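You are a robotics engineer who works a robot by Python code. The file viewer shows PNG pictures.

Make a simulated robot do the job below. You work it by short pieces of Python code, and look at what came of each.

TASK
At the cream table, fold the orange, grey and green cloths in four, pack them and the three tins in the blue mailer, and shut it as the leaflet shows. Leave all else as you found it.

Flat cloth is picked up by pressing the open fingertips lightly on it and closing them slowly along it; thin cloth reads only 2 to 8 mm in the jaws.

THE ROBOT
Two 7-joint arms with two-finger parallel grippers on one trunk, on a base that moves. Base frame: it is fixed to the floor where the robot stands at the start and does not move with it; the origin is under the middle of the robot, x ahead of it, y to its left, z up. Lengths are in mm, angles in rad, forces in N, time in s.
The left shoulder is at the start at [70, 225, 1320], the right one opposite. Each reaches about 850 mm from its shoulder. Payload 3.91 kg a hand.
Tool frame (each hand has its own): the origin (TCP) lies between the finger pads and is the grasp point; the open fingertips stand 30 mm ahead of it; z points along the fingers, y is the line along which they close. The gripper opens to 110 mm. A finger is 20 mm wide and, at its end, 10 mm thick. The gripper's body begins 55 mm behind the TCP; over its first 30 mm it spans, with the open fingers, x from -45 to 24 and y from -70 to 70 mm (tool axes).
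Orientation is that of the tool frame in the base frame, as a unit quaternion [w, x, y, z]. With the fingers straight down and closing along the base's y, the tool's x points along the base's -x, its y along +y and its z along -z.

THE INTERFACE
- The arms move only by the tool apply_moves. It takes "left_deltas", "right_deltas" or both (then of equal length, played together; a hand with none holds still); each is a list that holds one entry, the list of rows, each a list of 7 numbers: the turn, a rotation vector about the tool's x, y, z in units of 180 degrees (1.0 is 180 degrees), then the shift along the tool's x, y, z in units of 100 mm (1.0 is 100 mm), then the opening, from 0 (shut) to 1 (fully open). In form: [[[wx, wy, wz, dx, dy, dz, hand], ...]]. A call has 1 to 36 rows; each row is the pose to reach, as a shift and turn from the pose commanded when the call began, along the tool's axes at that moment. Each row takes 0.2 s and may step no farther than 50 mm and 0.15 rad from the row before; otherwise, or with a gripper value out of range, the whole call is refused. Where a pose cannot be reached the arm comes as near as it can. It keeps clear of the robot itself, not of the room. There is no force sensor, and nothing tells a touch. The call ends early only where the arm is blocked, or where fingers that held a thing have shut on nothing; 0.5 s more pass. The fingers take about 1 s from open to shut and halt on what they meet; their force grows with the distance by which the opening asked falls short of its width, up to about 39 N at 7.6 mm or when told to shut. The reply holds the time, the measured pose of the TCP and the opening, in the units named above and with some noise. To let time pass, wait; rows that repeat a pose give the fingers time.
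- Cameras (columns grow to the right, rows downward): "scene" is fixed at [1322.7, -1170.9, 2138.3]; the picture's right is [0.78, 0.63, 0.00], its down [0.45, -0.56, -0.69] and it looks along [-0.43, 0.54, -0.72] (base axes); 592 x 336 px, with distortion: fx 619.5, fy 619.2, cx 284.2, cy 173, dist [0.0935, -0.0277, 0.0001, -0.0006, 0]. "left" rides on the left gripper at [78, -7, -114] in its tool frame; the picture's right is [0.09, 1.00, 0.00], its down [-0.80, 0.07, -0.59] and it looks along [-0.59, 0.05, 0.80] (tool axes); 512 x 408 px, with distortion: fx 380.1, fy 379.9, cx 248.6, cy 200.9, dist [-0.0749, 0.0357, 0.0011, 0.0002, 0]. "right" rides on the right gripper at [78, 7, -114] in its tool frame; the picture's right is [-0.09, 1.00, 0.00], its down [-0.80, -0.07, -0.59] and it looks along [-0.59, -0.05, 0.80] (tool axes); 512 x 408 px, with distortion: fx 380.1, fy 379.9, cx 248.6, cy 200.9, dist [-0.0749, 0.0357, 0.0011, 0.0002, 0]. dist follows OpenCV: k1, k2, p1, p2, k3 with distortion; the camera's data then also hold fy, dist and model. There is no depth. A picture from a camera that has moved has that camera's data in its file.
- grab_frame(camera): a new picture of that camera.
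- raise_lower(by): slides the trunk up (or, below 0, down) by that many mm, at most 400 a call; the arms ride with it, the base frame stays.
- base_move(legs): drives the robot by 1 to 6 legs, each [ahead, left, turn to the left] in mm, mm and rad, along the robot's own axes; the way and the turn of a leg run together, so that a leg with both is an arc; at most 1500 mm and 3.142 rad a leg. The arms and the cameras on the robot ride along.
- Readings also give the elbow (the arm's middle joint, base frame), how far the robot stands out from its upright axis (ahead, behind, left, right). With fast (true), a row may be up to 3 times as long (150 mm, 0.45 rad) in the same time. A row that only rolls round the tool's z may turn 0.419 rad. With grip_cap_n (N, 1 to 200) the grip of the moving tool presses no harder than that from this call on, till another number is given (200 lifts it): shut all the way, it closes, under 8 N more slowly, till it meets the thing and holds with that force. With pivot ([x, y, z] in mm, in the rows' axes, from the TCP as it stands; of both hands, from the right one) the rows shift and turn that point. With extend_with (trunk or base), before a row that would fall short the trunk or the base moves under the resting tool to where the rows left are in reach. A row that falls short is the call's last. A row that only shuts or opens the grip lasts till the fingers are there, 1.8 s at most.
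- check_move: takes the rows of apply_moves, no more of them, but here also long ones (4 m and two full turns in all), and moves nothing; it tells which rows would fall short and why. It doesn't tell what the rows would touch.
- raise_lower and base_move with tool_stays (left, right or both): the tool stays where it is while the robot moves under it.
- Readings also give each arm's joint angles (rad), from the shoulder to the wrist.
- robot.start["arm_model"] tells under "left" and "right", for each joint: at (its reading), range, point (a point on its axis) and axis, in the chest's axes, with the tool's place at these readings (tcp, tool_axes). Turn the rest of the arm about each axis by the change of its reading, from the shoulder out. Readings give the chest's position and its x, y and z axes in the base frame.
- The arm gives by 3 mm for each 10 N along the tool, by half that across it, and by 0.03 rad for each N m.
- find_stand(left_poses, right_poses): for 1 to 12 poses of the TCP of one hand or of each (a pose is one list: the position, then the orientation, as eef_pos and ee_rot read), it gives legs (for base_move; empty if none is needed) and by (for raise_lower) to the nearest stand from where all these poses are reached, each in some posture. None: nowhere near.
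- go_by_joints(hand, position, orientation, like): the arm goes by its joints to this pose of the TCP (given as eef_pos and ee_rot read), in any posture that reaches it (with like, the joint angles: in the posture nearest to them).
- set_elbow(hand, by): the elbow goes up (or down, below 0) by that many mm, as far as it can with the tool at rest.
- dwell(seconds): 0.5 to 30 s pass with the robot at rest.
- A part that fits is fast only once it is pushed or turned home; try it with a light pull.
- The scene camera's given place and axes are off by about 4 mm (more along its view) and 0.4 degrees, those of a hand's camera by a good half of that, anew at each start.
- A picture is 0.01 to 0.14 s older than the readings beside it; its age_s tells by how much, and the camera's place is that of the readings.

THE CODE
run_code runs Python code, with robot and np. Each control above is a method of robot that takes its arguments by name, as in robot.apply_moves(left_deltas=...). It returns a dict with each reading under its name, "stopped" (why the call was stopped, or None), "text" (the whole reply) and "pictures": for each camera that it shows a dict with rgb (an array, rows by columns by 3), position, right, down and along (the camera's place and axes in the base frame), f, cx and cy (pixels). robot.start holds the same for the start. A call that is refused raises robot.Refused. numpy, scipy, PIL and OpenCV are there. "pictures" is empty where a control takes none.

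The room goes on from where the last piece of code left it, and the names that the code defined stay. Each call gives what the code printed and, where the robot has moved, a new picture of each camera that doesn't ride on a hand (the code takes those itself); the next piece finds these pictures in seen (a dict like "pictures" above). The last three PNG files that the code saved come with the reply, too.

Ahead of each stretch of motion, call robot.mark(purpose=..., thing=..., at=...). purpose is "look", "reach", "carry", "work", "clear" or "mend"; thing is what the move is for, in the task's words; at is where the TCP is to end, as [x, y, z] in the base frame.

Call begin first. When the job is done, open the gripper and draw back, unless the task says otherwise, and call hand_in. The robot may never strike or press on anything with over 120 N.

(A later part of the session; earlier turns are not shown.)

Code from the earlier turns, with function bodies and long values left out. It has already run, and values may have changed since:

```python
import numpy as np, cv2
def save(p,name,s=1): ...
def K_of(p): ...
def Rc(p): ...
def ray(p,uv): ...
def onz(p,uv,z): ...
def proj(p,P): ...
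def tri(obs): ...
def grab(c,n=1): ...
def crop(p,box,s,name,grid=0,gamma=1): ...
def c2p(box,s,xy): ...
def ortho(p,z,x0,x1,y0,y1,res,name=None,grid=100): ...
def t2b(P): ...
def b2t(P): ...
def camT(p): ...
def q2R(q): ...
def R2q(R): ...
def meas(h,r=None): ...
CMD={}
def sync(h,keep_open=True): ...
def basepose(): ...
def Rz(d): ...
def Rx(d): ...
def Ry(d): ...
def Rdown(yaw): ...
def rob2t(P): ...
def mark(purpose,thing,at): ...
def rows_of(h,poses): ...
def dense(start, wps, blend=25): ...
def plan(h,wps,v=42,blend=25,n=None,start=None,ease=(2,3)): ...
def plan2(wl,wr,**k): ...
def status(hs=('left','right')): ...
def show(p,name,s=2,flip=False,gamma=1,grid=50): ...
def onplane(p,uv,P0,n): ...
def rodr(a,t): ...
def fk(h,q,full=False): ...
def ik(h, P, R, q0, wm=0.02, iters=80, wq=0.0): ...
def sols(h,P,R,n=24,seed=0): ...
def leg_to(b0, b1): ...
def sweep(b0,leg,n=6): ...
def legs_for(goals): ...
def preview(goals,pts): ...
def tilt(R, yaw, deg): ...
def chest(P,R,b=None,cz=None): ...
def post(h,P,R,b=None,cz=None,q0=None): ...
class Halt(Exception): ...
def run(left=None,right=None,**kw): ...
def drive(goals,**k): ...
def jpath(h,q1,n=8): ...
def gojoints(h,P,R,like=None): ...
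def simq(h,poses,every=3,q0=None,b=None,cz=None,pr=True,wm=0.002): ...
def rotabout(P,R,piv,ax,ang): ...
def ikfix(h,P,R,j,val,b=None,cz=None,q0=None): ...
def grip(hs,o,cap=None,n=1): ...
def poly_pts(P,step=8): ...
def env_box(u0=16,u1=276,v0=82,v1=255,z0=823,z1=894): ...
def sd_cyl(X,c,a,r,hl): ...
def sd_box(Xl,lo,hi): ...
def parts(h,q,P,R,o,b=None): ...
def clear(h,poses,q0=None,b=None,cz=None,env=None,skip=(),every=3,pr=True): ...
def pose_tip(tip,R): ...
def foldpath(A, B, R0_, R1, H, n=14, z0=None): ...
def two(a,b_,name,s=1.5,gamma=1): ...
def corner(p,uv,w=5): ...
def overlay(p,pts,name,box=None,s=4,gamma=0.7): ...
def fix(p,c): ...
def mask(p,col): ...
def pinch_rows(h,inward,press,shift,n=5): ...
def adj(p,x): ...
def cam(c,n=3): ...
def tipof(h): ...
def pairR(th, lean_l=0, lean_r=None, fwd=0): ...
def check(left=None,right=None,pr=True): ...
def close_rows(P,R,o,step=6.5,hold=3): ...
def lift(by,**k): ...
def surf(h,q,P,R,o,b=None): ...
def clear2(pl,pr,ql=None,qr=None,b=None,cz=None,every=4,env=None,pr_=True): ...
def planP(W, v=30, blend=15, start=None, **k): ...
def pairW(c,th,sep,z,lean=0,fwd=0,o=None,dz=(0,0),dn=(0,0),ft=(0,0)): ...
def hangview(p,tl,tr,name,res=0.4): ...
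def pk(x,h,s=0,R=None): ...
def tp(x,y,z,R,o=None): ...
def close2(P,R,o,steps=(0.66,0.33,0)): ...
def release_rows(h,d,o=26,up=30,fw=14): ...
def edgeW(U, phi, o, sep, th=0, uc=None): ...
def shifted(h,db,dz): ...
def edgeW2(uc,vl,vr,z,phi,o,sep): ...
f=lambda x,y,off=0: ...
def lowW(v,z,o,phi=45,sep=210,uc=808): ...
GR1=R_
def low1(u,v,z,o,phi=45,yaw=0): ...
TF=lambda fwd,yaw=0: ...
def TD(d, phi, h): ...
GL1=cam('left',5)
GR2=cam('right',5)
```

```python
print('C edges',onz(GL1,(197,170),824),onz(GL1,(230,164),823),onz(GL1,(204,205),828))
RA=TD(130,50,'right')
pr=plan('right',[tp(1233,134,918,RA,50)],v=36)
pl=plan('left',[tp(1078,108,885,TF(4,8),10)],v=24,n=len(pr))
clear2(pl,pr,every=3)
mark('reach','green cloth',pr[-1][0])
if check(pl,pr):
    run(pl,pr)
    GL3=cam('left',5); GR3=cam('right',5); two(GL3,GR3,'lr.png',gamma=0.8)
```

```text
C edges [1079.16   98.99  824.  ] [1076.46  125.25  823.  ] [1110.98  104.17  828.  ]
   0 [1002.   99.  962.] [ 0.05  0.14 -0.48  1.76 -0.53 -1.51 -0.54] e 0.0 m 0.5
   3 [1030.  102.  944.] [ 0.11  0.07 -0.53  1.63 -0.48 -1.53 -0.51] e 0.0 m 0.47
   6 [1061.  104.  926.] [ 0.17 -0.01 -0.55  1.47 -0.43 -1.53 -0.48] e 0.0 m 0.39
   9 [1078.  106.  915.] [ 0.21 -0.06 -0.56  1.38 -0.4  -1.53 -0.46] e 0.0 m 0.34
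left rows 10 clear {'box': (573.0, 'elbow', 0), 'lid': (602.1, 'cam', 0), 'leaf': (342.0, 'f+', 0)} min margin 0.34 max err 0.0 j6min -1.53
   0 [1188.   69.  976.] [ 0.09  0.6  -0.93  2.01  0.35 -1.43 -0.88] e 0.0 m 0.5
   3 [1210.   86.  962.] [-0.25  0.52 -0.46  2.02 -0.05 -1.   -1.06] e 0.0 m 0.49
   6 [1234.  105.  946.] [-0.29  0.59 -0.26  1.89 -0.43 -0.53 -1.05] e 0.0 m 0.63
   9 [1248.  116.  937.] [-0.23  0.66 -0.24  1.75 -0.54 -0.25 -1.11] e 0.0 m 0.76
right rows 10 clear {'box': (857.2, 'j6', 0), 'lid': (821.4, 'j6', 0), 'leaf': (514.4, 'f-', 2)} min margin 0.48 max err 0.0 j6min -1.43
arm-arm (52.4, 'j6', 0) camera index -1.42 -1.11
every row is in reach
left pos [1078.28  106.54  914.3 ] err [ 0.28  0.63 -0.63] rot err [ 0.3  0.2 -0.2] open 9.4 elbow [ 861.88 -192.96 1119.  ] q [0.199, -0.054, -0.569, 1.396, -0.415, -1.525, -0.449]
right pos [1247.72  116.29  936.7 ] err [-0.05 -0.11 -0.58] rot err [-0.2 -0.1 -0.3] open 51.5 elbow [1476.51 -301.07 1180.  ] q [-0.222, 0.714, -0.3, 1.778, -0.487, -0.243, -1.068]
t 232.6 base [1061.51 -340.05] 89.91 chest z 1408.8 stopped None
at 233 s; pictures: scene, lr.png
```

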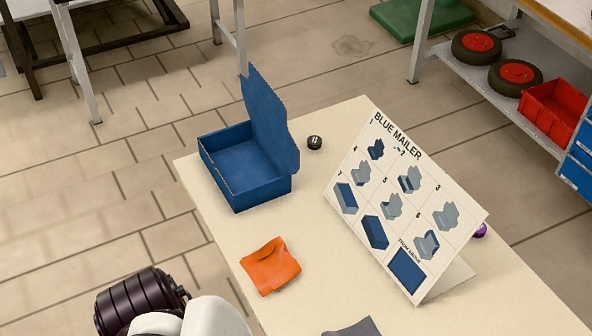

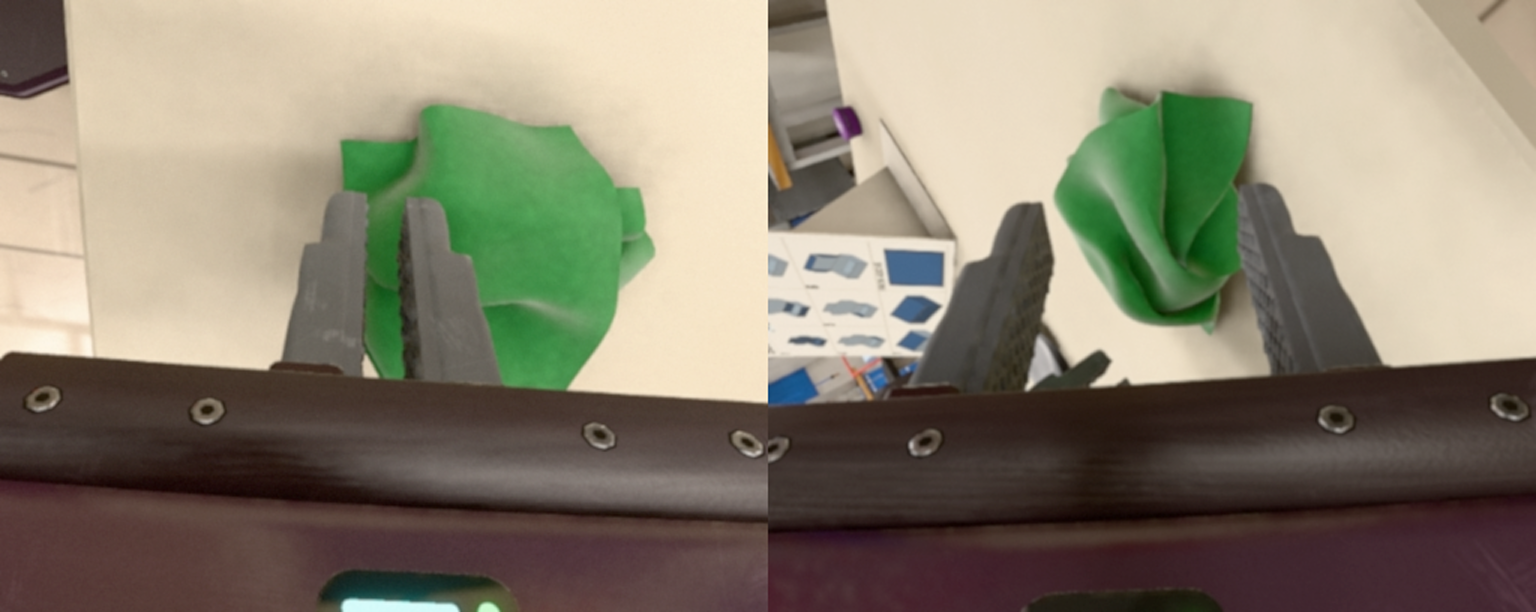

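```python
crop(GR3,(180,45,340,235),5,'a.png',grid=20,gamma=0.8)
g=lambda x,y: f(x,y,768)
for nme,u1,u3 in (('A',(177,89.5),g(1162,91)),('B',(220.5,67.5),g(1252,103)),('A/Balt',(220.5,67.5),g(1162,91)),('A/Aalt',(177,89.5),g(1107,88))):
    print(nme,tri([(GR1,u1),(GR3,u3)]))
print('C',tri([(GL1,(197,170)),(GR2,(307.5,223.5)),(GL3,f(341,140))]))
print('Dp',tri([(GL1,(301,139)),(GL3,f(570,126))]))
print('x',tri([(GL1,(337,163)),(GL3,f(639,188))]))
```

```text
A (array([1193.99,  192.52,  846.07]), array([0.3, 0.3]))
B (array([1205.86,  167.23,  819.98]), array([0.1, 0.1]))
A/Balt (array([1208.94,  168.99,  851.1 ]), array([17.3, 17.3]))
A/Aalt (array([1196.39,  191.78,  864.54]), array([10.3, 10.3]))
C (array([1079.4 ,   98.05,  823.31]), array([1. , 0.9, 0.2]))
Dp (array([1056.44,  181.02,  824.72]), array([0.4, 0.4]))
x (array([1066.12,  203.94,  848.17]), array([0.2, 0.2]))
at 233 s; pictures: a.png
```

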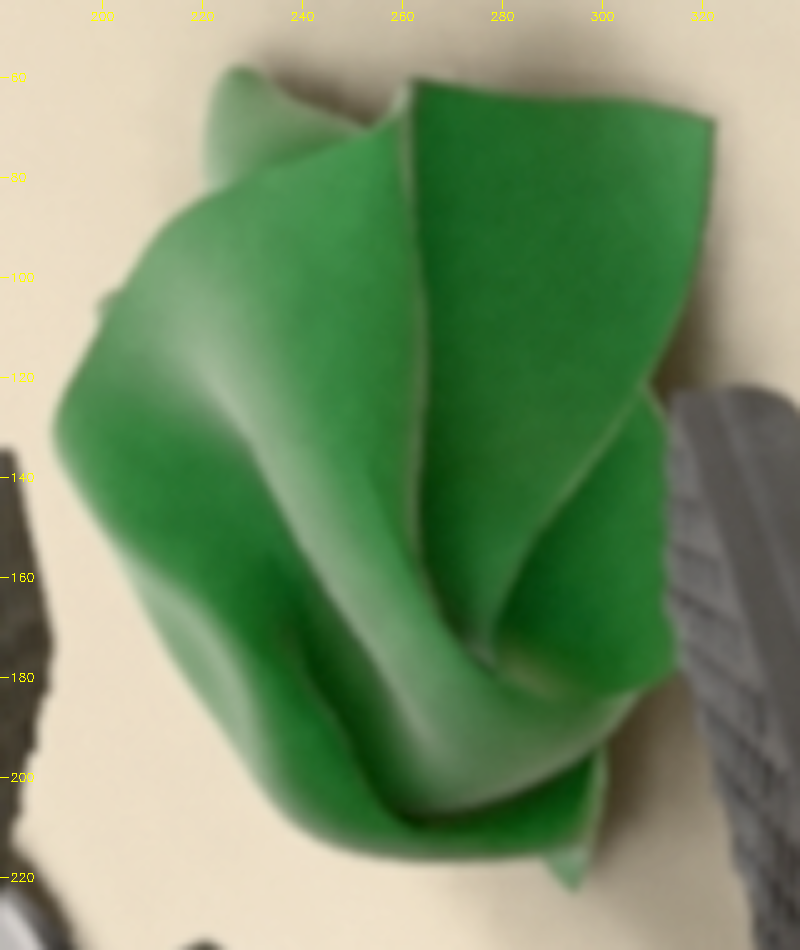

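```python
def densify(c,n=40):
    c=np.array(c,float); s=np.r_[0,np.cumsum(np.linalg.norm(np.diff(c,axis=0),axis=1))]; t=np.linspace(0,s[-1],n*len(c))
    return np.c_[np.interp(t,s,c[:,0]),np.interp(t,s,c[:,1])]
def curve3(p1,c1,p2,c2):
    D=densify(c2); out=[]
    for uv in c1:
        rs=[tri([(p1,uv),(p2,d)]) for d in D]
        e=[np.linalg.norm(proj(p2,X)-d) for (X,r),d in zip(rs,D)]
        i=int(np.argmin(e)); out.append(rs[i][0]); print('  ',np.round(rs[i][0],1),round(e[i],2))
    return np.array(out)
print('hem A-C'); H1=curve3(GR1,[(177,89.5),(184,96.5),(190,103),(203,117),(213,131),(222,139),(240,147)],GR3,[(262,60),(263,80),(264,105),(263,130),(263,155),(270,172),(282,181),(298,184),(310,181)])
print('other'); H2=curve3(GR1,[(177,89.5),(172,98),(167,107),(159,125)],GR3,[(262,60),(255,69),(240,76),(222,83),(210,93)])
print('B edge1'); H3=curve3(GR1,[(220.5,67.5),(210,81),(202,95),(191,102)],GR3,[(322,68),(305,64),(285,63),(264,60)])
print('B edge2'); H4=curve3(GR1,[(220.5,67.5),(230,81),(238,98),(239,115),(240,132),(248,147)],GR3,[(322,68),(321,85),(317,106),(308,122),(295,140),(284,156),(277,173)])
```

```text
hem A-C
   [1193.9  192.9  845.9] 0.11
   [1189.   185.8  848. ] 0.02
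   [1184.4  180.   849.6] 0.02
   [1175.5  166.1  855.1] 0.0
   [1165.8  157.6  857.2] 0.03
   [1162.3  146.7  863.6] 0.03
   [1157.3  132.7  863.7] 0.05
other
   [1194.   192.5  846.5] 0.0
   [1189.8  190.3  857.1] 0.01
   [1184.1  192.7  861.9] 0.06
   [1171.8  198.1  868.2] 0.04
B edge1
   [1205.8  167.6  819.8] 0.12
   [1195.3  179.4  818.7] 0.02
   [1183.7  189.6  817.8] 0.08
   [1179.2  197.2  824.1] 0.01
B edge2
   [1205.9  167.1  820.5] 0.01
   [1195.3  160.2  819.7] 0.01
   [1180.1  159.1  811.4] 0.0
   [1174.4  142.7  842.3] 0.0
   [1164.5  137.7  852.3] 0.0
   [1143.3  146.6  825.1] 0.01
at 233 s; pictures: none, as the robot has not moved
```

```python
def lowD(h,Lc,d,phi,o):
    m=np.array([np.cos(np.radians(d))*np.cos(np.radians(phi)),np.sin(np.radians(d))*np.cos(np.radians(phi)),np.sin(np.radians(phi))])
    return tp(*(np.array(Lc,float)+m*o/2),TD(d,phi,h),o)
Lc=np.array([1169.5,191.0,837.0]); RA=TD(142,60,'right'); dr=RA[:,2]
pr=plan('right',[lowD('right',Lc-48*dr,142,60,48),lowD('right',Lc,142,60,48)],v=24,blend=10)
clear2([CMD['left']],pr,every=3)
mark('reach','green cloth',pr[-1][0])
if check(None,pr):
    run(None,pr)
    GR4=cam('right',5); show(GR4,'r.png',2,gamma=0.8)
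```

```text
0 [1078.  106.  915.] [ 0.21 -0.06 -0.56  1.37 -0.41 -1.52 -0.45] e 0.0 m 0.34
   3 [1078.  106.  915.] [ 0.21 -0.06 -0.56  1.37 -0.41 -1.52 -0.45] e 0.0 m 0.34
   6 [1078.  106.  915.] [ 0.21 -0.06 -0.56  1.37 -0.41 -1.52 -0.45] e 0.0 m 0.34
   7 [1078.  106.  915.] [ 0.21 -0.06 -0.56  1.37 -0.41 -1.52 -0.45] e 0.0 m 0.34
left rows 8 clear {'box': (610.2, 'elbow', 7), 'lid': (636.1, 'elbow', 7), 'leaf': (396.2, 'cam', 0)} min margin 0.34 max err 0.0 j6min -1.52
   0 [1244.  121.  933.] [-0.18  0.7  -0.32  1.72 -0.5  -0.19 -1.09] e 0.0 m 0.79
   3 [1218.  152.  902.] [ 0.02  0.61 -0.45  1.41 -0.57  0.08 -1.26] e 0.0 m 0.9
   6 [1185.  179.  876.] [ 0.17  0.49 -0.54  1.19 -0.56  0.13 -1.34] e 0.0 m 0.89
   7 [1181.  182.  873.] [ 0.18  0.48 -0.55  1.17 -0.56  0.13 -1.35] e 0.0 m 0.88
right rows 8 clear {'box': (863.3, 'f-', 7), 'lid': (818.8, 'f-', 7), 'leaf': (432.4, 'f-', 7)} min margin 0.79 max err 0.0 j6min -0.19
arm-arm (56.9, 'body', 7) camera index -1.42 0.13
every row is in reach
right pos [1181.47  182.3   871.8 ] err [ 0.95 -0.09 -0.98] rot err [ 0.1  0.  -0.1] open 48.6 elbow [1414.93 -208.17 1145.  ] q [0.164, 0.482, -0.536, 1.194, -0.553, 0.122, -1.353]
t 234.9 base [1061.51 -340.05] 89.91 chest z 1408.8 stopped None
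at 235 s; pictures: scene, r.png
```

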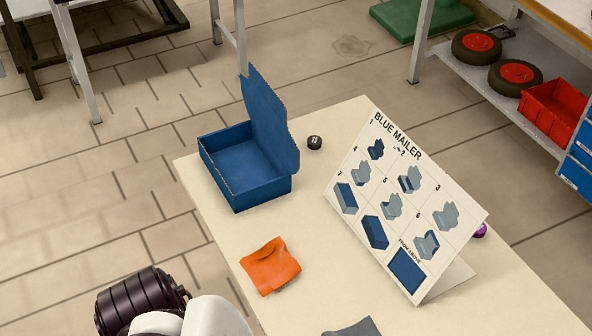

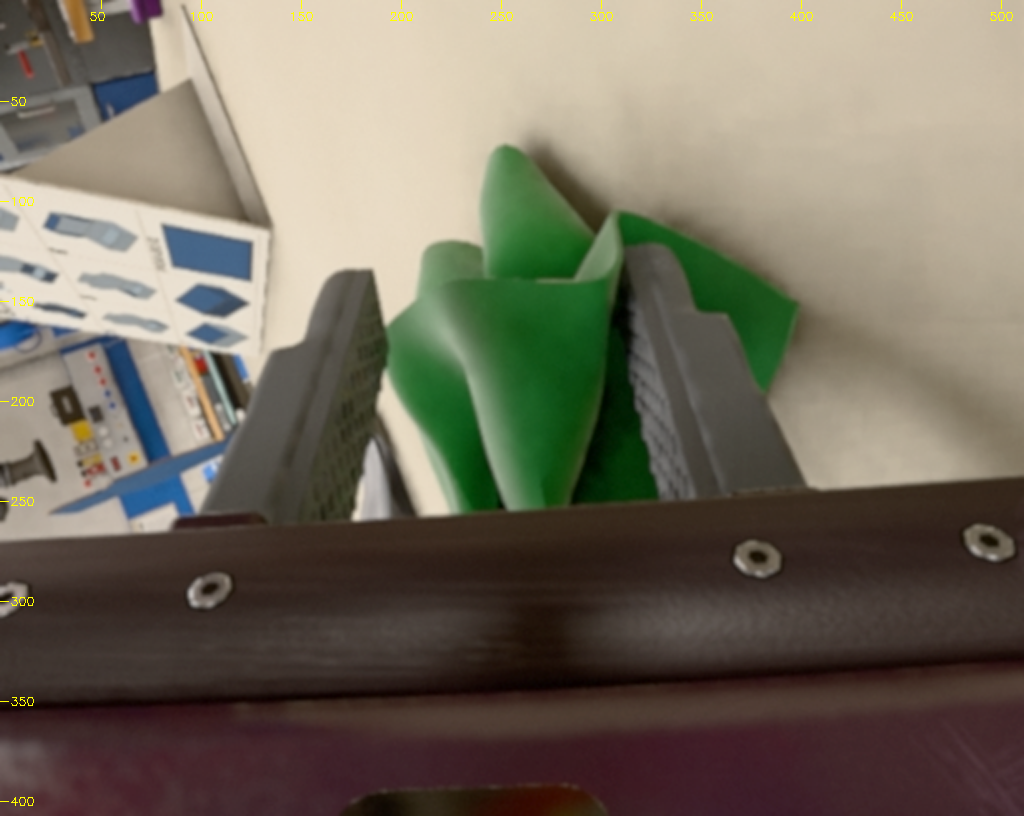

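```python
crop(GR4,(170,60,410,260),4,'a.png',grid=20,gamma=0.7)
Pm,Rm,_=meas('right'); tl=lambda X:np.round((np.array(X)-Pm)@Rm,1)
X,r=tri([(GR1,(177,89.5)),(GR3,g(1162,91)),(GR4,(308,106))]); print('A',X,r,tl(X),proj(GR4,[1194,192.5,846]))
print('hem proj',np.round(proj(GR4,H1)),[tl(x) for x in H1])
print('other proj',np.round(proj(GR4,H2)),[tl(x) for x in H2])
H5=curve3(GR1,[(177,89.5),(172,98),(167,107),(159,125),(157,140)],GR4,[(308,106),(298,123),(288,140),(250,139),(225,139),(205,152),(193,168)])
print([tl(x) for x in H5])
```

```text
A [1191.12  197.99  841.33] [2.1 3.5 3.9] [18.3 25.4 17. ] [312.75 130.35]
hem proj [[312. 129.]
 [308. 153.]
 [305. 171.]
 [296. 213.]
 [289. 236.]
 [282. 266.]
 [289. 295.]] [array([16. , 24.1, 10.1]), array([ 7.4, 22.5,  8.7]), array([-0. , 21.1,  7.8]), array([-16.5,  17. ,   3.8]), array([-29.2,  14.1,   4.7]), array([-39.9,  10.5,  -1.9]), array([-54. ,  12.7,  -6. ])]
other proj [[312. 131.]
 [284. 148.]
 [264. 150.]
 [234. 150.]] [array([15.8, 23.7,  9.6]), array([11.4, 13.5,  5.9]), array([9.7, 6.5, 8.7]), array([ 6.4, -5.5, 16.9])]
   [1191.8  200.1  840.5] 6.67
   [1189.1  192.9  853.8] 0.01
   [1183.1  195.9  857.9] 0.06
   [1170.4  201.7  863.8] 0.11
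   [1158.6  205.3  865.3] 0.05
[array([20.3, 25.8, 18.1]), array([13. , 15.3,  9.5]), array([11.7,  8.5, 13.1]), array([ 8.5, -3.4, 21.9]), array([  4. , -10.4,  31.1])]
at 235 s; pictures: a.png
```

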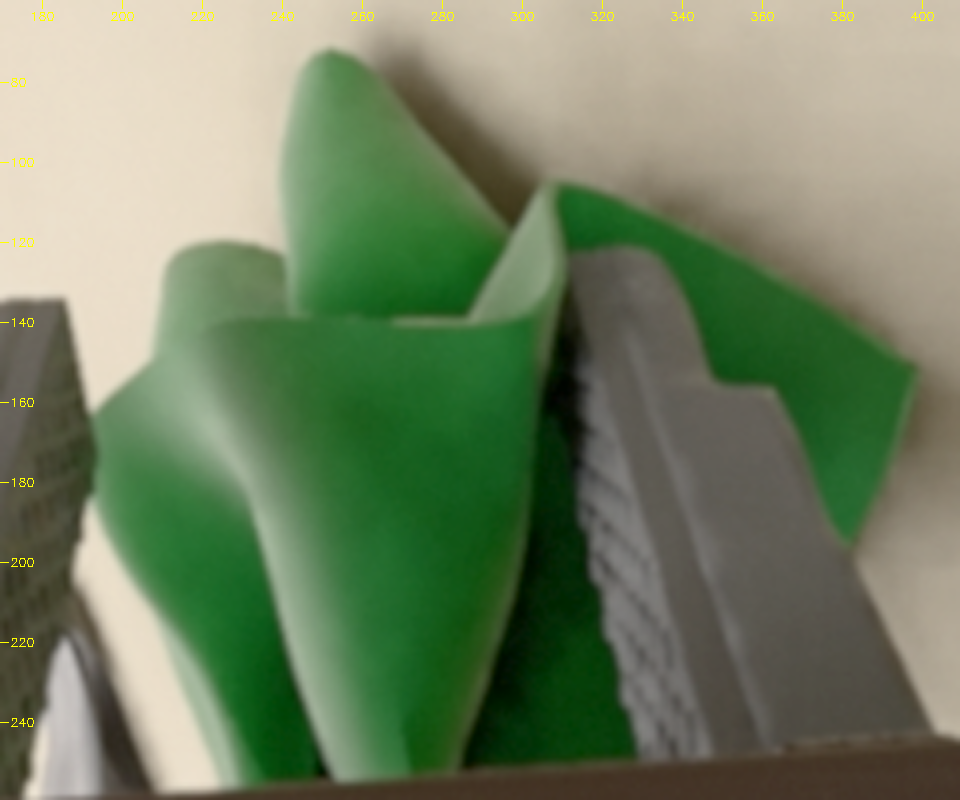

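```python
pr=plan('right',[lowD('right',Lc-55*dr,142,60,48),tp(1290,30,975,TD(150,78,'right'),56)],v=38,blend=20)
mark('clear','green cloth',pr[-1][0])
a0=plan('left',[tp(1093.5,117,845,Rdown(6),2),tp(1093.5,117,820.3,Rdown(6),2)],v=16,blend=5)
a1=plan('left',[tp(1085,-4,820.3,Rdown(0),2)],v=22,start=a0[-1])
print(len(pr),len(a0),len(a1))
pl=[CMD['left']]*2+a0+a1
clear2(pl,pr,every=4)
mark('reach','green cloth',pl[-1][0])
if check(pl,pr):
    run(pl,pr)
    GL5=cam('left',5); GR5=cam('right',5); two(GL5,GR5,'lr.png',gamma=0.8)
```

```text
9 7 8
   0 [1078.  106.  915.] [ 0.21 -0.06 -0.56  1.37 -0.41 -1.52 -0.45] e 0.0 m 0.34
   4 [1089.  114.  887.] [ 0.28 -0.11 -0.56  1.19 -0.41 -1.46 -0.48] e 0.0 m 0.29
   8 [1094.  117.  850.] [ 0.34 -0.13 -0.59  1.   -0.39 -1.34 -0.49] e 0.0 m 0.27
   12 [1089.   52.  850.] [ 0.16 -0.03 -0.66  1.27 -0.43 -1.4  -0.44] e 0.0 m 0.37
   16 [1085.   -4.  850.] [ 0.04  0.05 -0.73  1.44 -0.44 -1.42 -0.4 ] e 0.0 m 0.45
left rows 17 clear {'box': (602.1, 'elbow', 16), 'lid': (630.8, 'elbow', 8), 'leaf': (367.0, 'cam', 8)} min margin 0.27 max err 0.0 j6min -1.52
   0 [1190.  175.  880.] [ 0.15  0.51 -0.52  1.22 -0.57  0.13 -1.33] e 0.0 m 0.9
   4 [1266.   85.  940.] [-0.22  0.8  -0.32  1.55 -0.57  0.42 -1.27] e 0.0 m 0.89
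   8 [1315.   15.  981.] [-0.53  0.95 -0.13  1.64 -0.53  0.76 -1.29] e 0.0 m 0.62
   12 [1315.   15.  981.] [-0.53  0.96 -0.13  1.64 -0.52  0.76 -1.28] e 0.0 m 0.62
   16 [1315.   15.  981.] [-0.53  0.96 -0.14  1.64 -0.51  0.76 -1.28] e 0.0 m 0.62
right rows 17 clear {'box': (872.9, 'f-', 0), 'lid': (828.4, 'f-', 0), 'leaf': (444.9, 'f-', 0)} min margin 0.62 max err 0.0 j6min 0.13
arm-arm (62.8, 'body', 0) camera index -1.42 0.45
every row is in reach
left pos [1086.62   -1.35  854.5 ] err [1.62 2.65 4.2 ] rot err [ 0.5 -0.4  0.2] open 0.0 elbow [ 829.76 -245.81 1109.  ] q [0.026, 0.059, -0.731, 1.47, -0.421, -1.422, -0.415]
right pos [1316.08   14.92  980.9 ] err [ 0.67 -0.41 -0.34] rot err [-0.1  0.3 -0.2] open 56.4 elbow [1523.45 -346.84 1244.  ] q [-0.548, 0.929, -0.087, 1.651, -0.569, 0.747, -1.314]
t 238.8 base [1061.51 -340.05] 89.91 chest z 1409.0 stopped None
at 239 s; pictures: scene, lr.png
```

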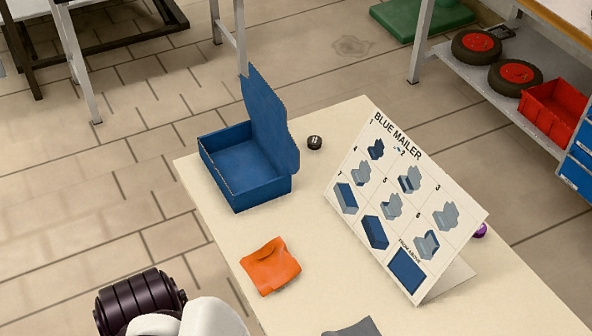

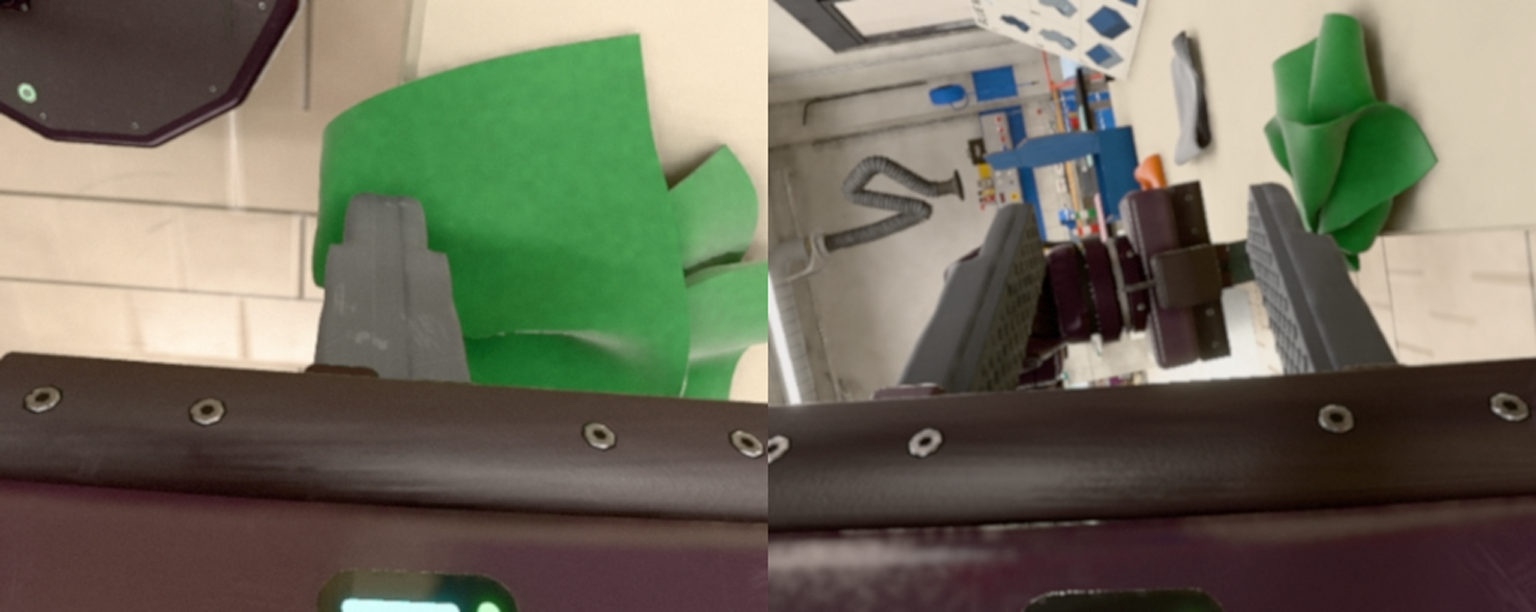

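```python
ortho(GL5,823,1000,1200,-60,220,0.3,'o.png',grid=20); crop(GR5,(300,0,470,200),5,'a.png',grid=20,gamma=0.7); crop(GL5,(190,0,512,280),3,'b.png',grid=20,gamma=0.8)
```

```text
at 239 s; pictures: o.png, a.png, b.png
```

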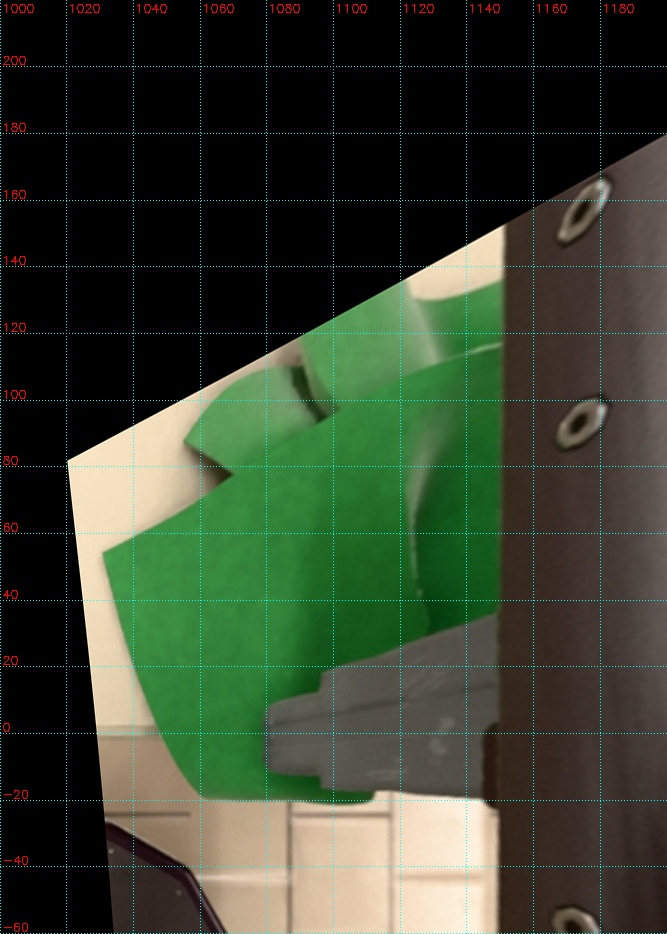

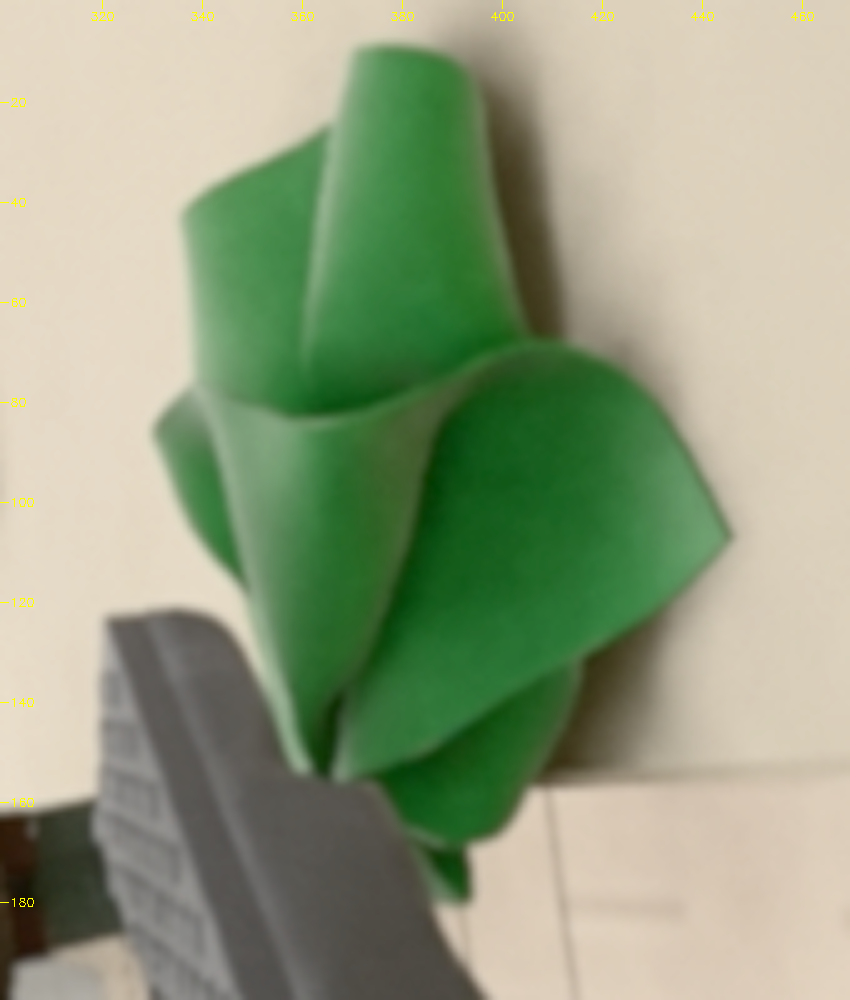

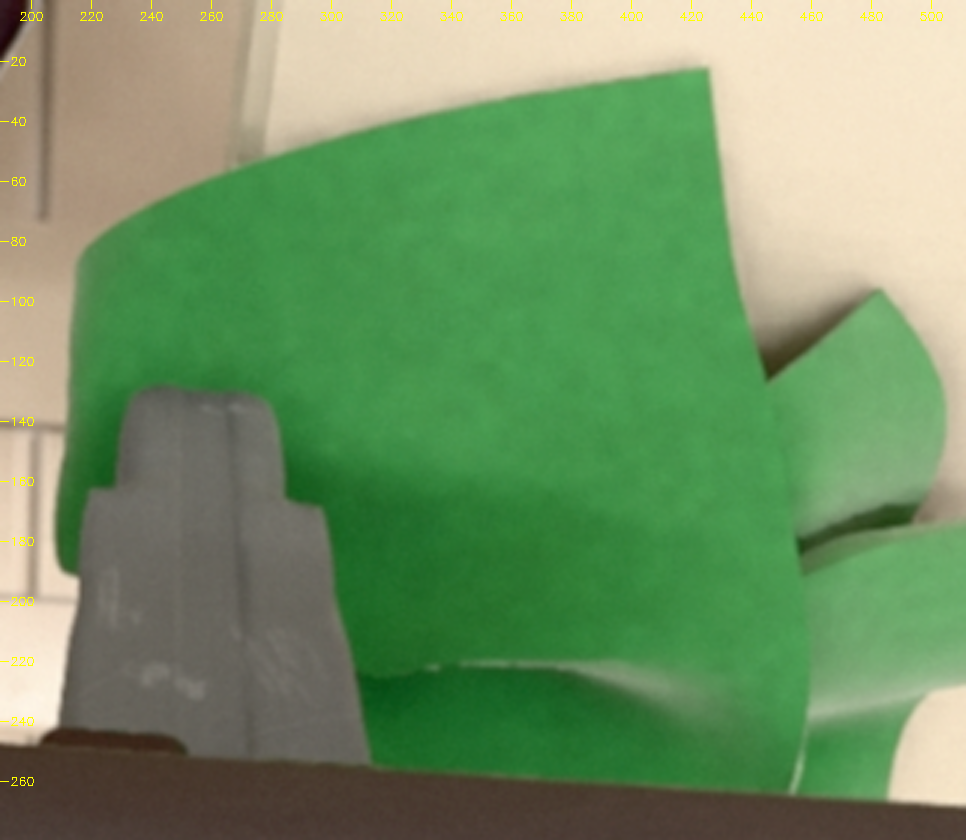

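```python
Bc=onz(GR5,(446,107),821.5); Dp=onz(GL5,(426,23),823); print('B',Bc,'Dp',Dp,np.degrees(np.arctan2(*(Bc-Dp)[[1,0]])))
piv=np.array([1116,92.]); p0=np.array([1085,-4.]); W=[]
for t in np.linspace(0,1,13)[1:]:
    a=165*t; c=piv+np.array([-70*t**2.5,18*t]); p=c+Rz(a)[:2,:2]@(p0-piv); W.append(tp(p[0],p[1],822.5,Rdown(a),2))
    for nm,X in (('B',Bc),('Dp',Dp)):
        if t==1: print(nm,c+Rz(a)[:2,:2]@(X[:2]-piv))
pl=plan('left',W,v=40,blend=8)
pr=plan('right',[tp(1370,20,930,tilt(Rdown(185),90,30),20)],v=30)
clear2(pl,pr,every=3); check(pl,pr)
```

```text
B [1208.58   35.36  821.5 ] Dp [1030.85   54.5   823.  ] -6.146347739309078
B [971.23 188.67]
Dp [1137.95  124.18]
   0 [1090.   -5.  851.] [ 0.03  0.04 -0.75  1.43 -0.39 -1.43 -0.38] e 0.0 m 0.44
   3 [1128.   -5.  852.] [ 0.07 -0.04 -0.83  1.36 -0.16 -1.43 -0.14] e 0.0 m 0.36
   6 [1164.   11.  852.] [ 0.13 -0.16 -0.86  1.2   0.05 -1.41  0.1 ] e 0.0 m 0.24
   9 [1189.   42.  852.] [ 0.21 -0.3  -0.81  1.    0.21 -1.36  0.34] e 0.0 m 0.1
   12 [1196.   82.  852.] [ 0.34 -0.4  -0.69  0.77  0.27 -1.29  0.64] e 6.7 m 0.0
   15 [1182.  126.  852.] [ 0.49 -0.4  -0.59  0.6   0.13 -1.23  1.11] e 25.8 m 0.0
   18 [1148.  166.  852.] [ 0.6  -0.4  -0.47  0.48  0.09 -1.19  1.46] e 4.4 m 0.0
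   21 [1106.  192.  852.] [ 0.62 -0.36 -0.38  0.49  0.14 -1.19  1.66] e 0.0 m 0.04
   22 [1101.  195.  852.] [ 0.62 -0.35 -0.38  0.49  0.13 -1.19  1.69] e 0.0 m 0.05
left rows 23 clear {'box': (605.0, 'elbow', 0), 'lid': (651.0, 'elbow', 0), 'leaf': (354.8, 'body', 22)} min margin 0.0 max err 26.0 j6min -1.43
   0 [1317.   15.  980.] [-0.57  0.92 -0.07  1.66 -0.56  0.71 -1.29] e 0.0 m 0.59
   3 [1330.   13.  974.] [-0.76  0.85  0.11  1.84 -0.47  0.38 -1.12] e 0.0 m 0.39
   6 [1344.   10.  968.] [-0.86  0.77  0.19  2.   -0.43  0.01 -0.98] e 0.0 m 0.29
   9 [1358.    7.  962.] [-0.84  0.72  0.18  2.11 -0.41 -0.39 -0.85] e 0.0 m 0.31
   12 [1369.    5.  957.] [-0.76  0.69  0.13  2.14 -0.44 -0.73 -0.72] e 0.0 m 0.37
   15 [1370.    5.  956.] [-0.74  0.69  0.12  2.14 -0.44 -0.77 -0.71] e 0.0 m 0.37
   18 [1370.    5.  956.] [-0.74  0.69  0.12  2.14 -0.44 -0.77 -0.71] e 0.0 m 0.37
   21 [1370.    5.  956.] [-0.74  0.69  0.12  2.14 -0.44 -0.77 -0.71] e 0.0 m 0.37
   22 [1370.    5.  956.] [-0.74  0.69  0.12  2.14 -0.44 -0.77 -0.71] e 0.0 m 0.37
right rows 23 clear {'box': (1011.8, 'f-', 0), 'lid': (981.9, 'f-', 0), 'leaf': (657.3, 'f-', 0)} min margin 0.29 max err 0.0 j6min -0.77
arm-arm (71.3, 'f-', 8) camera index -1.43 -0.52
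left hand would fall short: row 10, 11, 12, 13, 14, 15, 16, 17, 18, 19, 20, 21, 22, 23 (row 10: the arm would meet the robot's body; short by 12.0 mm and 0.122 rad; the last pose is in reach with the trunk moved by -100.0 mm; with extend_with the robot looks for a place from which the rows are in reach)
at 239 s; pictures: scene
```

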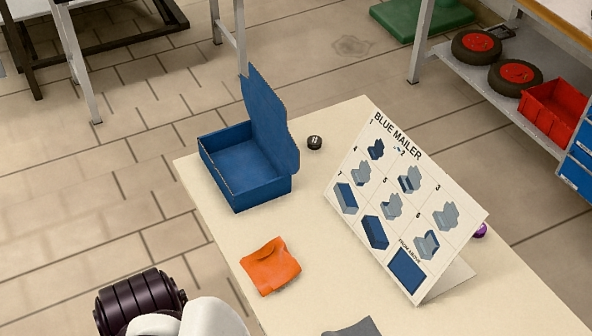

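```python
pts=[(1050,18,-18),(1012,58,-45),(978,125,-85),(993,190,-120),(1040,216,-142),(1072,206,-155)]
pl=plan('left',[tp(x,y,822.5,Rdown(a),2) for x,y,a in pts],v=40,blend=20)
pr=plan('right',[tp(1250,60,905,tilt(Rdown(185),90,12),4)],v=26)
clear2(pl,pr,every=3); check(pl,pr)
th=np.radians(237); P_=np.array([CMD['left'][0]]+[p[0] for p in pl])
for d in np.diff(P_,axis=0): th-=np.sin(th-np.arctan2(d[1],d[0]))*np.linalg.norm(d[:2])/100
print('trailer turn',np.degrees(th)-237)
```

```text
0 [1079.   -0.  851.] [ 0.03  0.06 -0.71  1.44 -0.46 -1.42 -0.46] e 0.0 m 0.46
   3 [1040.   28.  852.] [ 0.07  0.08 -0.59  1.42 -0.71 -1.4  -0.72] e 0.0 m 0.48
   6 [1009.   63.  852.] [ 0.18  0.11 -0.52  1.32 -0.92 -1.34 -1.  ] e 0.0 m 0.51
   9 [989. 103. 852.] [ 0.34  0.14 -0.56  1.17 -1.05 -1.23 -1.29] e 0.0 m 0.41
   12 [982. 143. 852.] [ 0.53  0.15 -0.68  0.97 -1.08 -1.08 -1.64] e 0.0 m 0.39
   15 [993. 187. 852.] [ 0.73  0.06 -0.82  0.66 -1.02 -0.92 -2.08] e 0.0 m 0.45
   18 [1039.  214.  852.] [ 0.91 -0.2  -0.78  0.18 -0.79 -0.84 -2.74] e 0.0 m 0.15
   21 [1072.  206.  852.] [ 0.91 -0.27 -0.73  0.13 -0.68 -0.88 -3.  ] e 12.7 m 0.0
left rows 22 clear {'box': (534.9, 'elbow', 11), 'lid': (529.3, 'elbow', 13), 'leaf': (263.1, 'body', 15)} min margin 0.0 max err 12.7 j6min -1.42
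   0 [1314.   16.  980.] [-0.55  0.92 -0.08  1.66 -0.56  0.7  -1.29] e 0.0 m 0.6
   3 [1302.   23.  972.] [-0.64  0.87 -0.    1.82 -0.52  0.36 -1.12] e 0.0 m 0.51
   6 [1290.   30.  963.] [-0.64  0.84 -0.01  1.96 -0.5  -0.02 -0.95] e 0.0 m 0.52
   9 [1278.   38.  954.] [-0.52  0.8  -0.1   2.03 -0.55 -0.41 -0.76] e 0.0 m 0.48
   12 [1265.   45.  945.] [-0.32  0.71 -0.22  2.02 -0.73 -0.78 -0.5 ] e 0.0 m 0.5
   15 [1254.   52.  937.] [-0.1   0.5  -0.25  1.9  -1.13 -1.12 -0.17] e 0.0 m 0.34
   18 [1250.   54.  934.] [-0.06  0.39 -0.2   1.83 -1.29 -1.25 -0.07] e 0.0 m 0.18
   21 [1250.   54.  934.] [-0.06  0.37 -0.19  1.83 -1.29 -1.25 -0.09] e 0.0 m 0.18
right rows 22 clear {'box': (930.5, 'body', 21), 'lid': (892.0, 'body', 17), 'leaf': (558.9, 'body', 21)} min margin 0.17 max err 0.0 j6min -1.25
arm-arm (111.6, 'body', 21) camera index -1.32 -1.25
every row is in reach
trailer turn -167.37617306897405
at 239 s; pictures: scene
```

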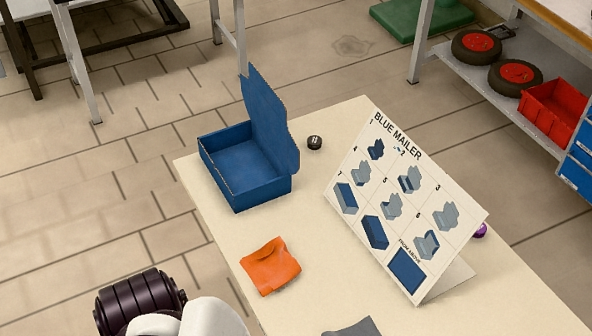

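```python
pts=[(1048,16,-18),(1005,52,-45),(968,112,-85),(978,172,-118),(1022,196,-138),(1056,188,-148)]
pl=plan('left',[tp(x,y,822.5,Rdown(a),2) for x,y,a in pts],v=38,blend=20)
pr=plan('right',[tp(1215,40,925,TD(100,32,'right'),20)],v=22)
clear2(pl,pr,every=7)
mark('work','green cloth',pl[-1][0])
if check(pl,pr):
    run(pl,pr)
    GL6=cam('left',5); GR6=cam('right',5); two(GL6,GR6,'lr.png',gamma=0.8); ortho(GR6,823,880,1260,-40,300,0.4,'o.png',grid=20)
```

```text
0 [1079.   -1.  851.] [ 0.03  0.06 -0.71  1.44 -0.46 -1.42 -0.46] e 0.0 m 0.46
   7 [997.  65. 852.] [ 0.18  0.13 -0.51  1.33 -0.97 -1.33 -1.06] e 0.0 m 0.49
   14 [974. 149. 852.] [ 0.56  0.16 -0.71  0.94 -1.09 -1.03 -1.81] e 0.0 m 0.37
   21 [1056.  188.  852.] [ 0.84 -0.13 -0.94  0.4  -0.94 -0.82 -2.57] e 0.0 m 0.27
left rows 22 clear {'box': (529.1, 'elbow', 12), 'lid': (523.1, 'elbow', 15), 'leaf': (260.7, 'body', 15)} min margin 0.27 max err 0.0 j6min -1.42
   0 [1313.   16.  980.] [-0.55  0.92 -0.08  1.66 -0.56  0.71 -1.29] e 0.0 m 0.6
   7 [1268.   20.  966.] [-0.71  0.74 -0.02  2.02 -0.39 -0.06 -1.06] e 0.0 m 0.44
   14 [1223.   24.  952.] [-0.54  0.52 -0.32  2.13 -0.06 -0.87 -1.11] e 0.0 m 0.38
   21 [1218.   24.  950.] [-0.48  0.52 -0.41  2.12  0.05 -0.96 -1.12] e 0.0 m 0.39
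right rows 22 clear {'box': (905.8, 'body', 21), 'lid': (875.7, 'body', 21), 'leaf': (559.8, 'f-', 21)} min margin 0.38 max err 0.0 j6min -0.96
arm-arm (129.0, 'body', 21) camera index -1.32 -0.64
every row is in reach
left pos [1055.75  190.16  854.5 ] err [-0.25  2.16  2.  ] rot err [-0.3  0.2  0. ] open 0.0 elbow [ 889.73  -35.64 1226.  ] q [0.869, -0.127, -1.0, 0.412, -0.993, -0.775, -2.496]
right pos [1218.47   23.93  950.2 ] err [ 0.71 -0.42 -0.24] rot err [0.  0.1 0.3] open 20.5 elbow [1410.84 -388.78 1163.  ] q [-0.522, 0.459, -0.372, 2.14, 0.075, -0.96, -1.218]
t 243.5 base [1061.51 -340.05] 89.91 chest z 1408.1 stopped None
at 244 s; pictures: scene, lr.png, o.png
```

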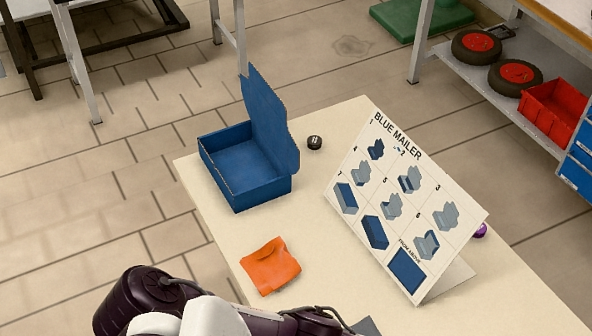

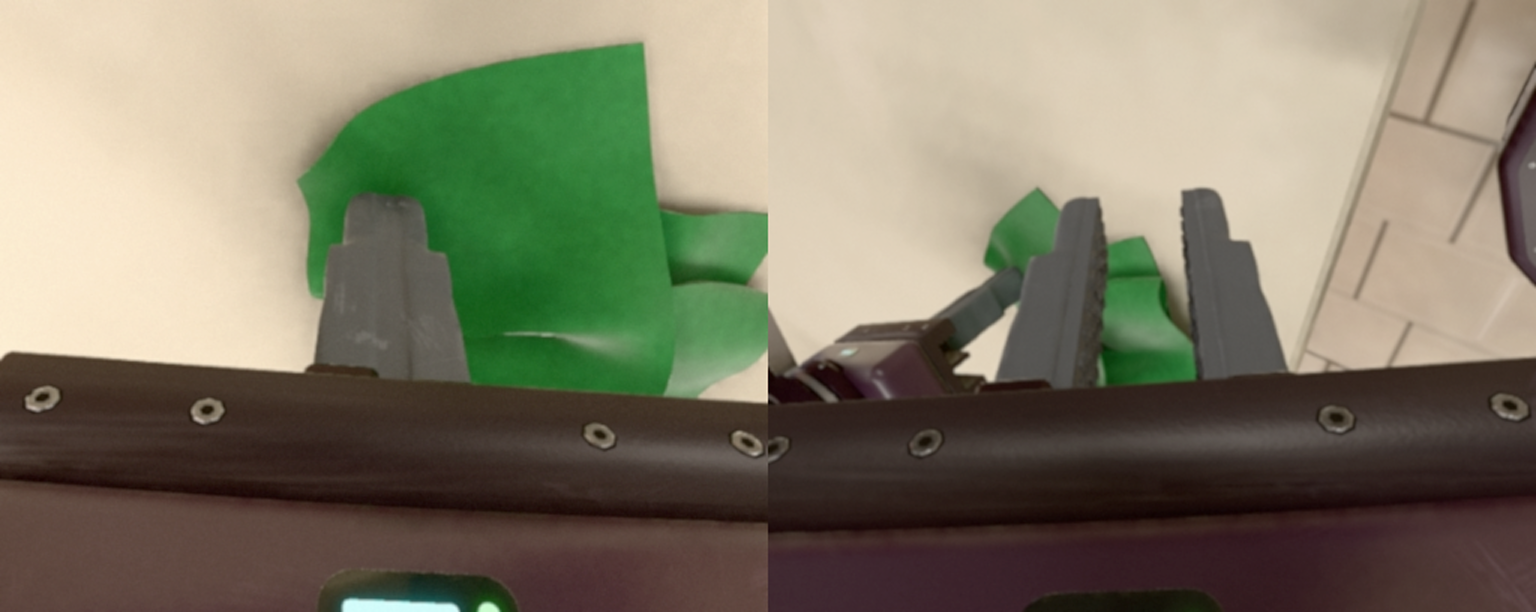

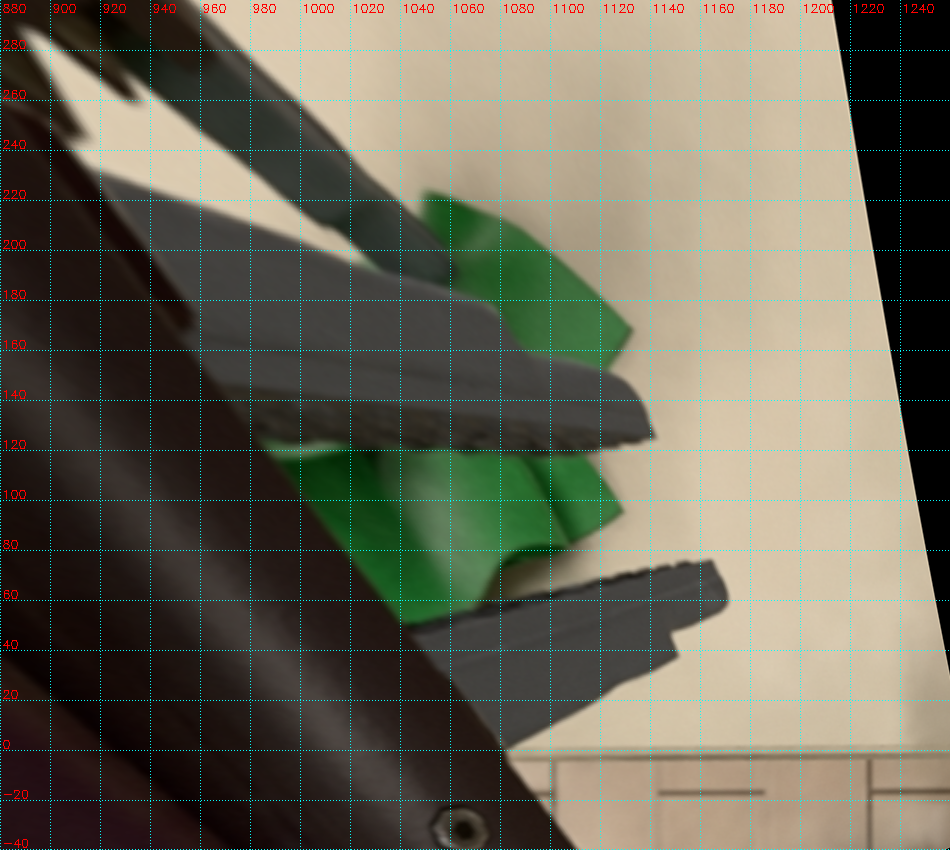

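```python
GL6=cam('left',10)
crop(GL6,(180,10,512,270),4,'a.png',grid=20,gamma=0.7); crop(GR6,(130,110,300,260),6,'b.png',grid=20,gamma=0.7)
print('Dp',tri([(GL6,f(643,43)),(GR6,g(1038,187))]),'C',tri([(GL6,f(298,180)),(GR6,g(985,260))]))
```

```text
Dp (array([1132.79,  168.77,  821.92]), array([0.5, 0.5])) C (array([1055.98,  217.61,  826.43]), array([2., 2.]))
at 244 s; pictures: a.png, b.png
```

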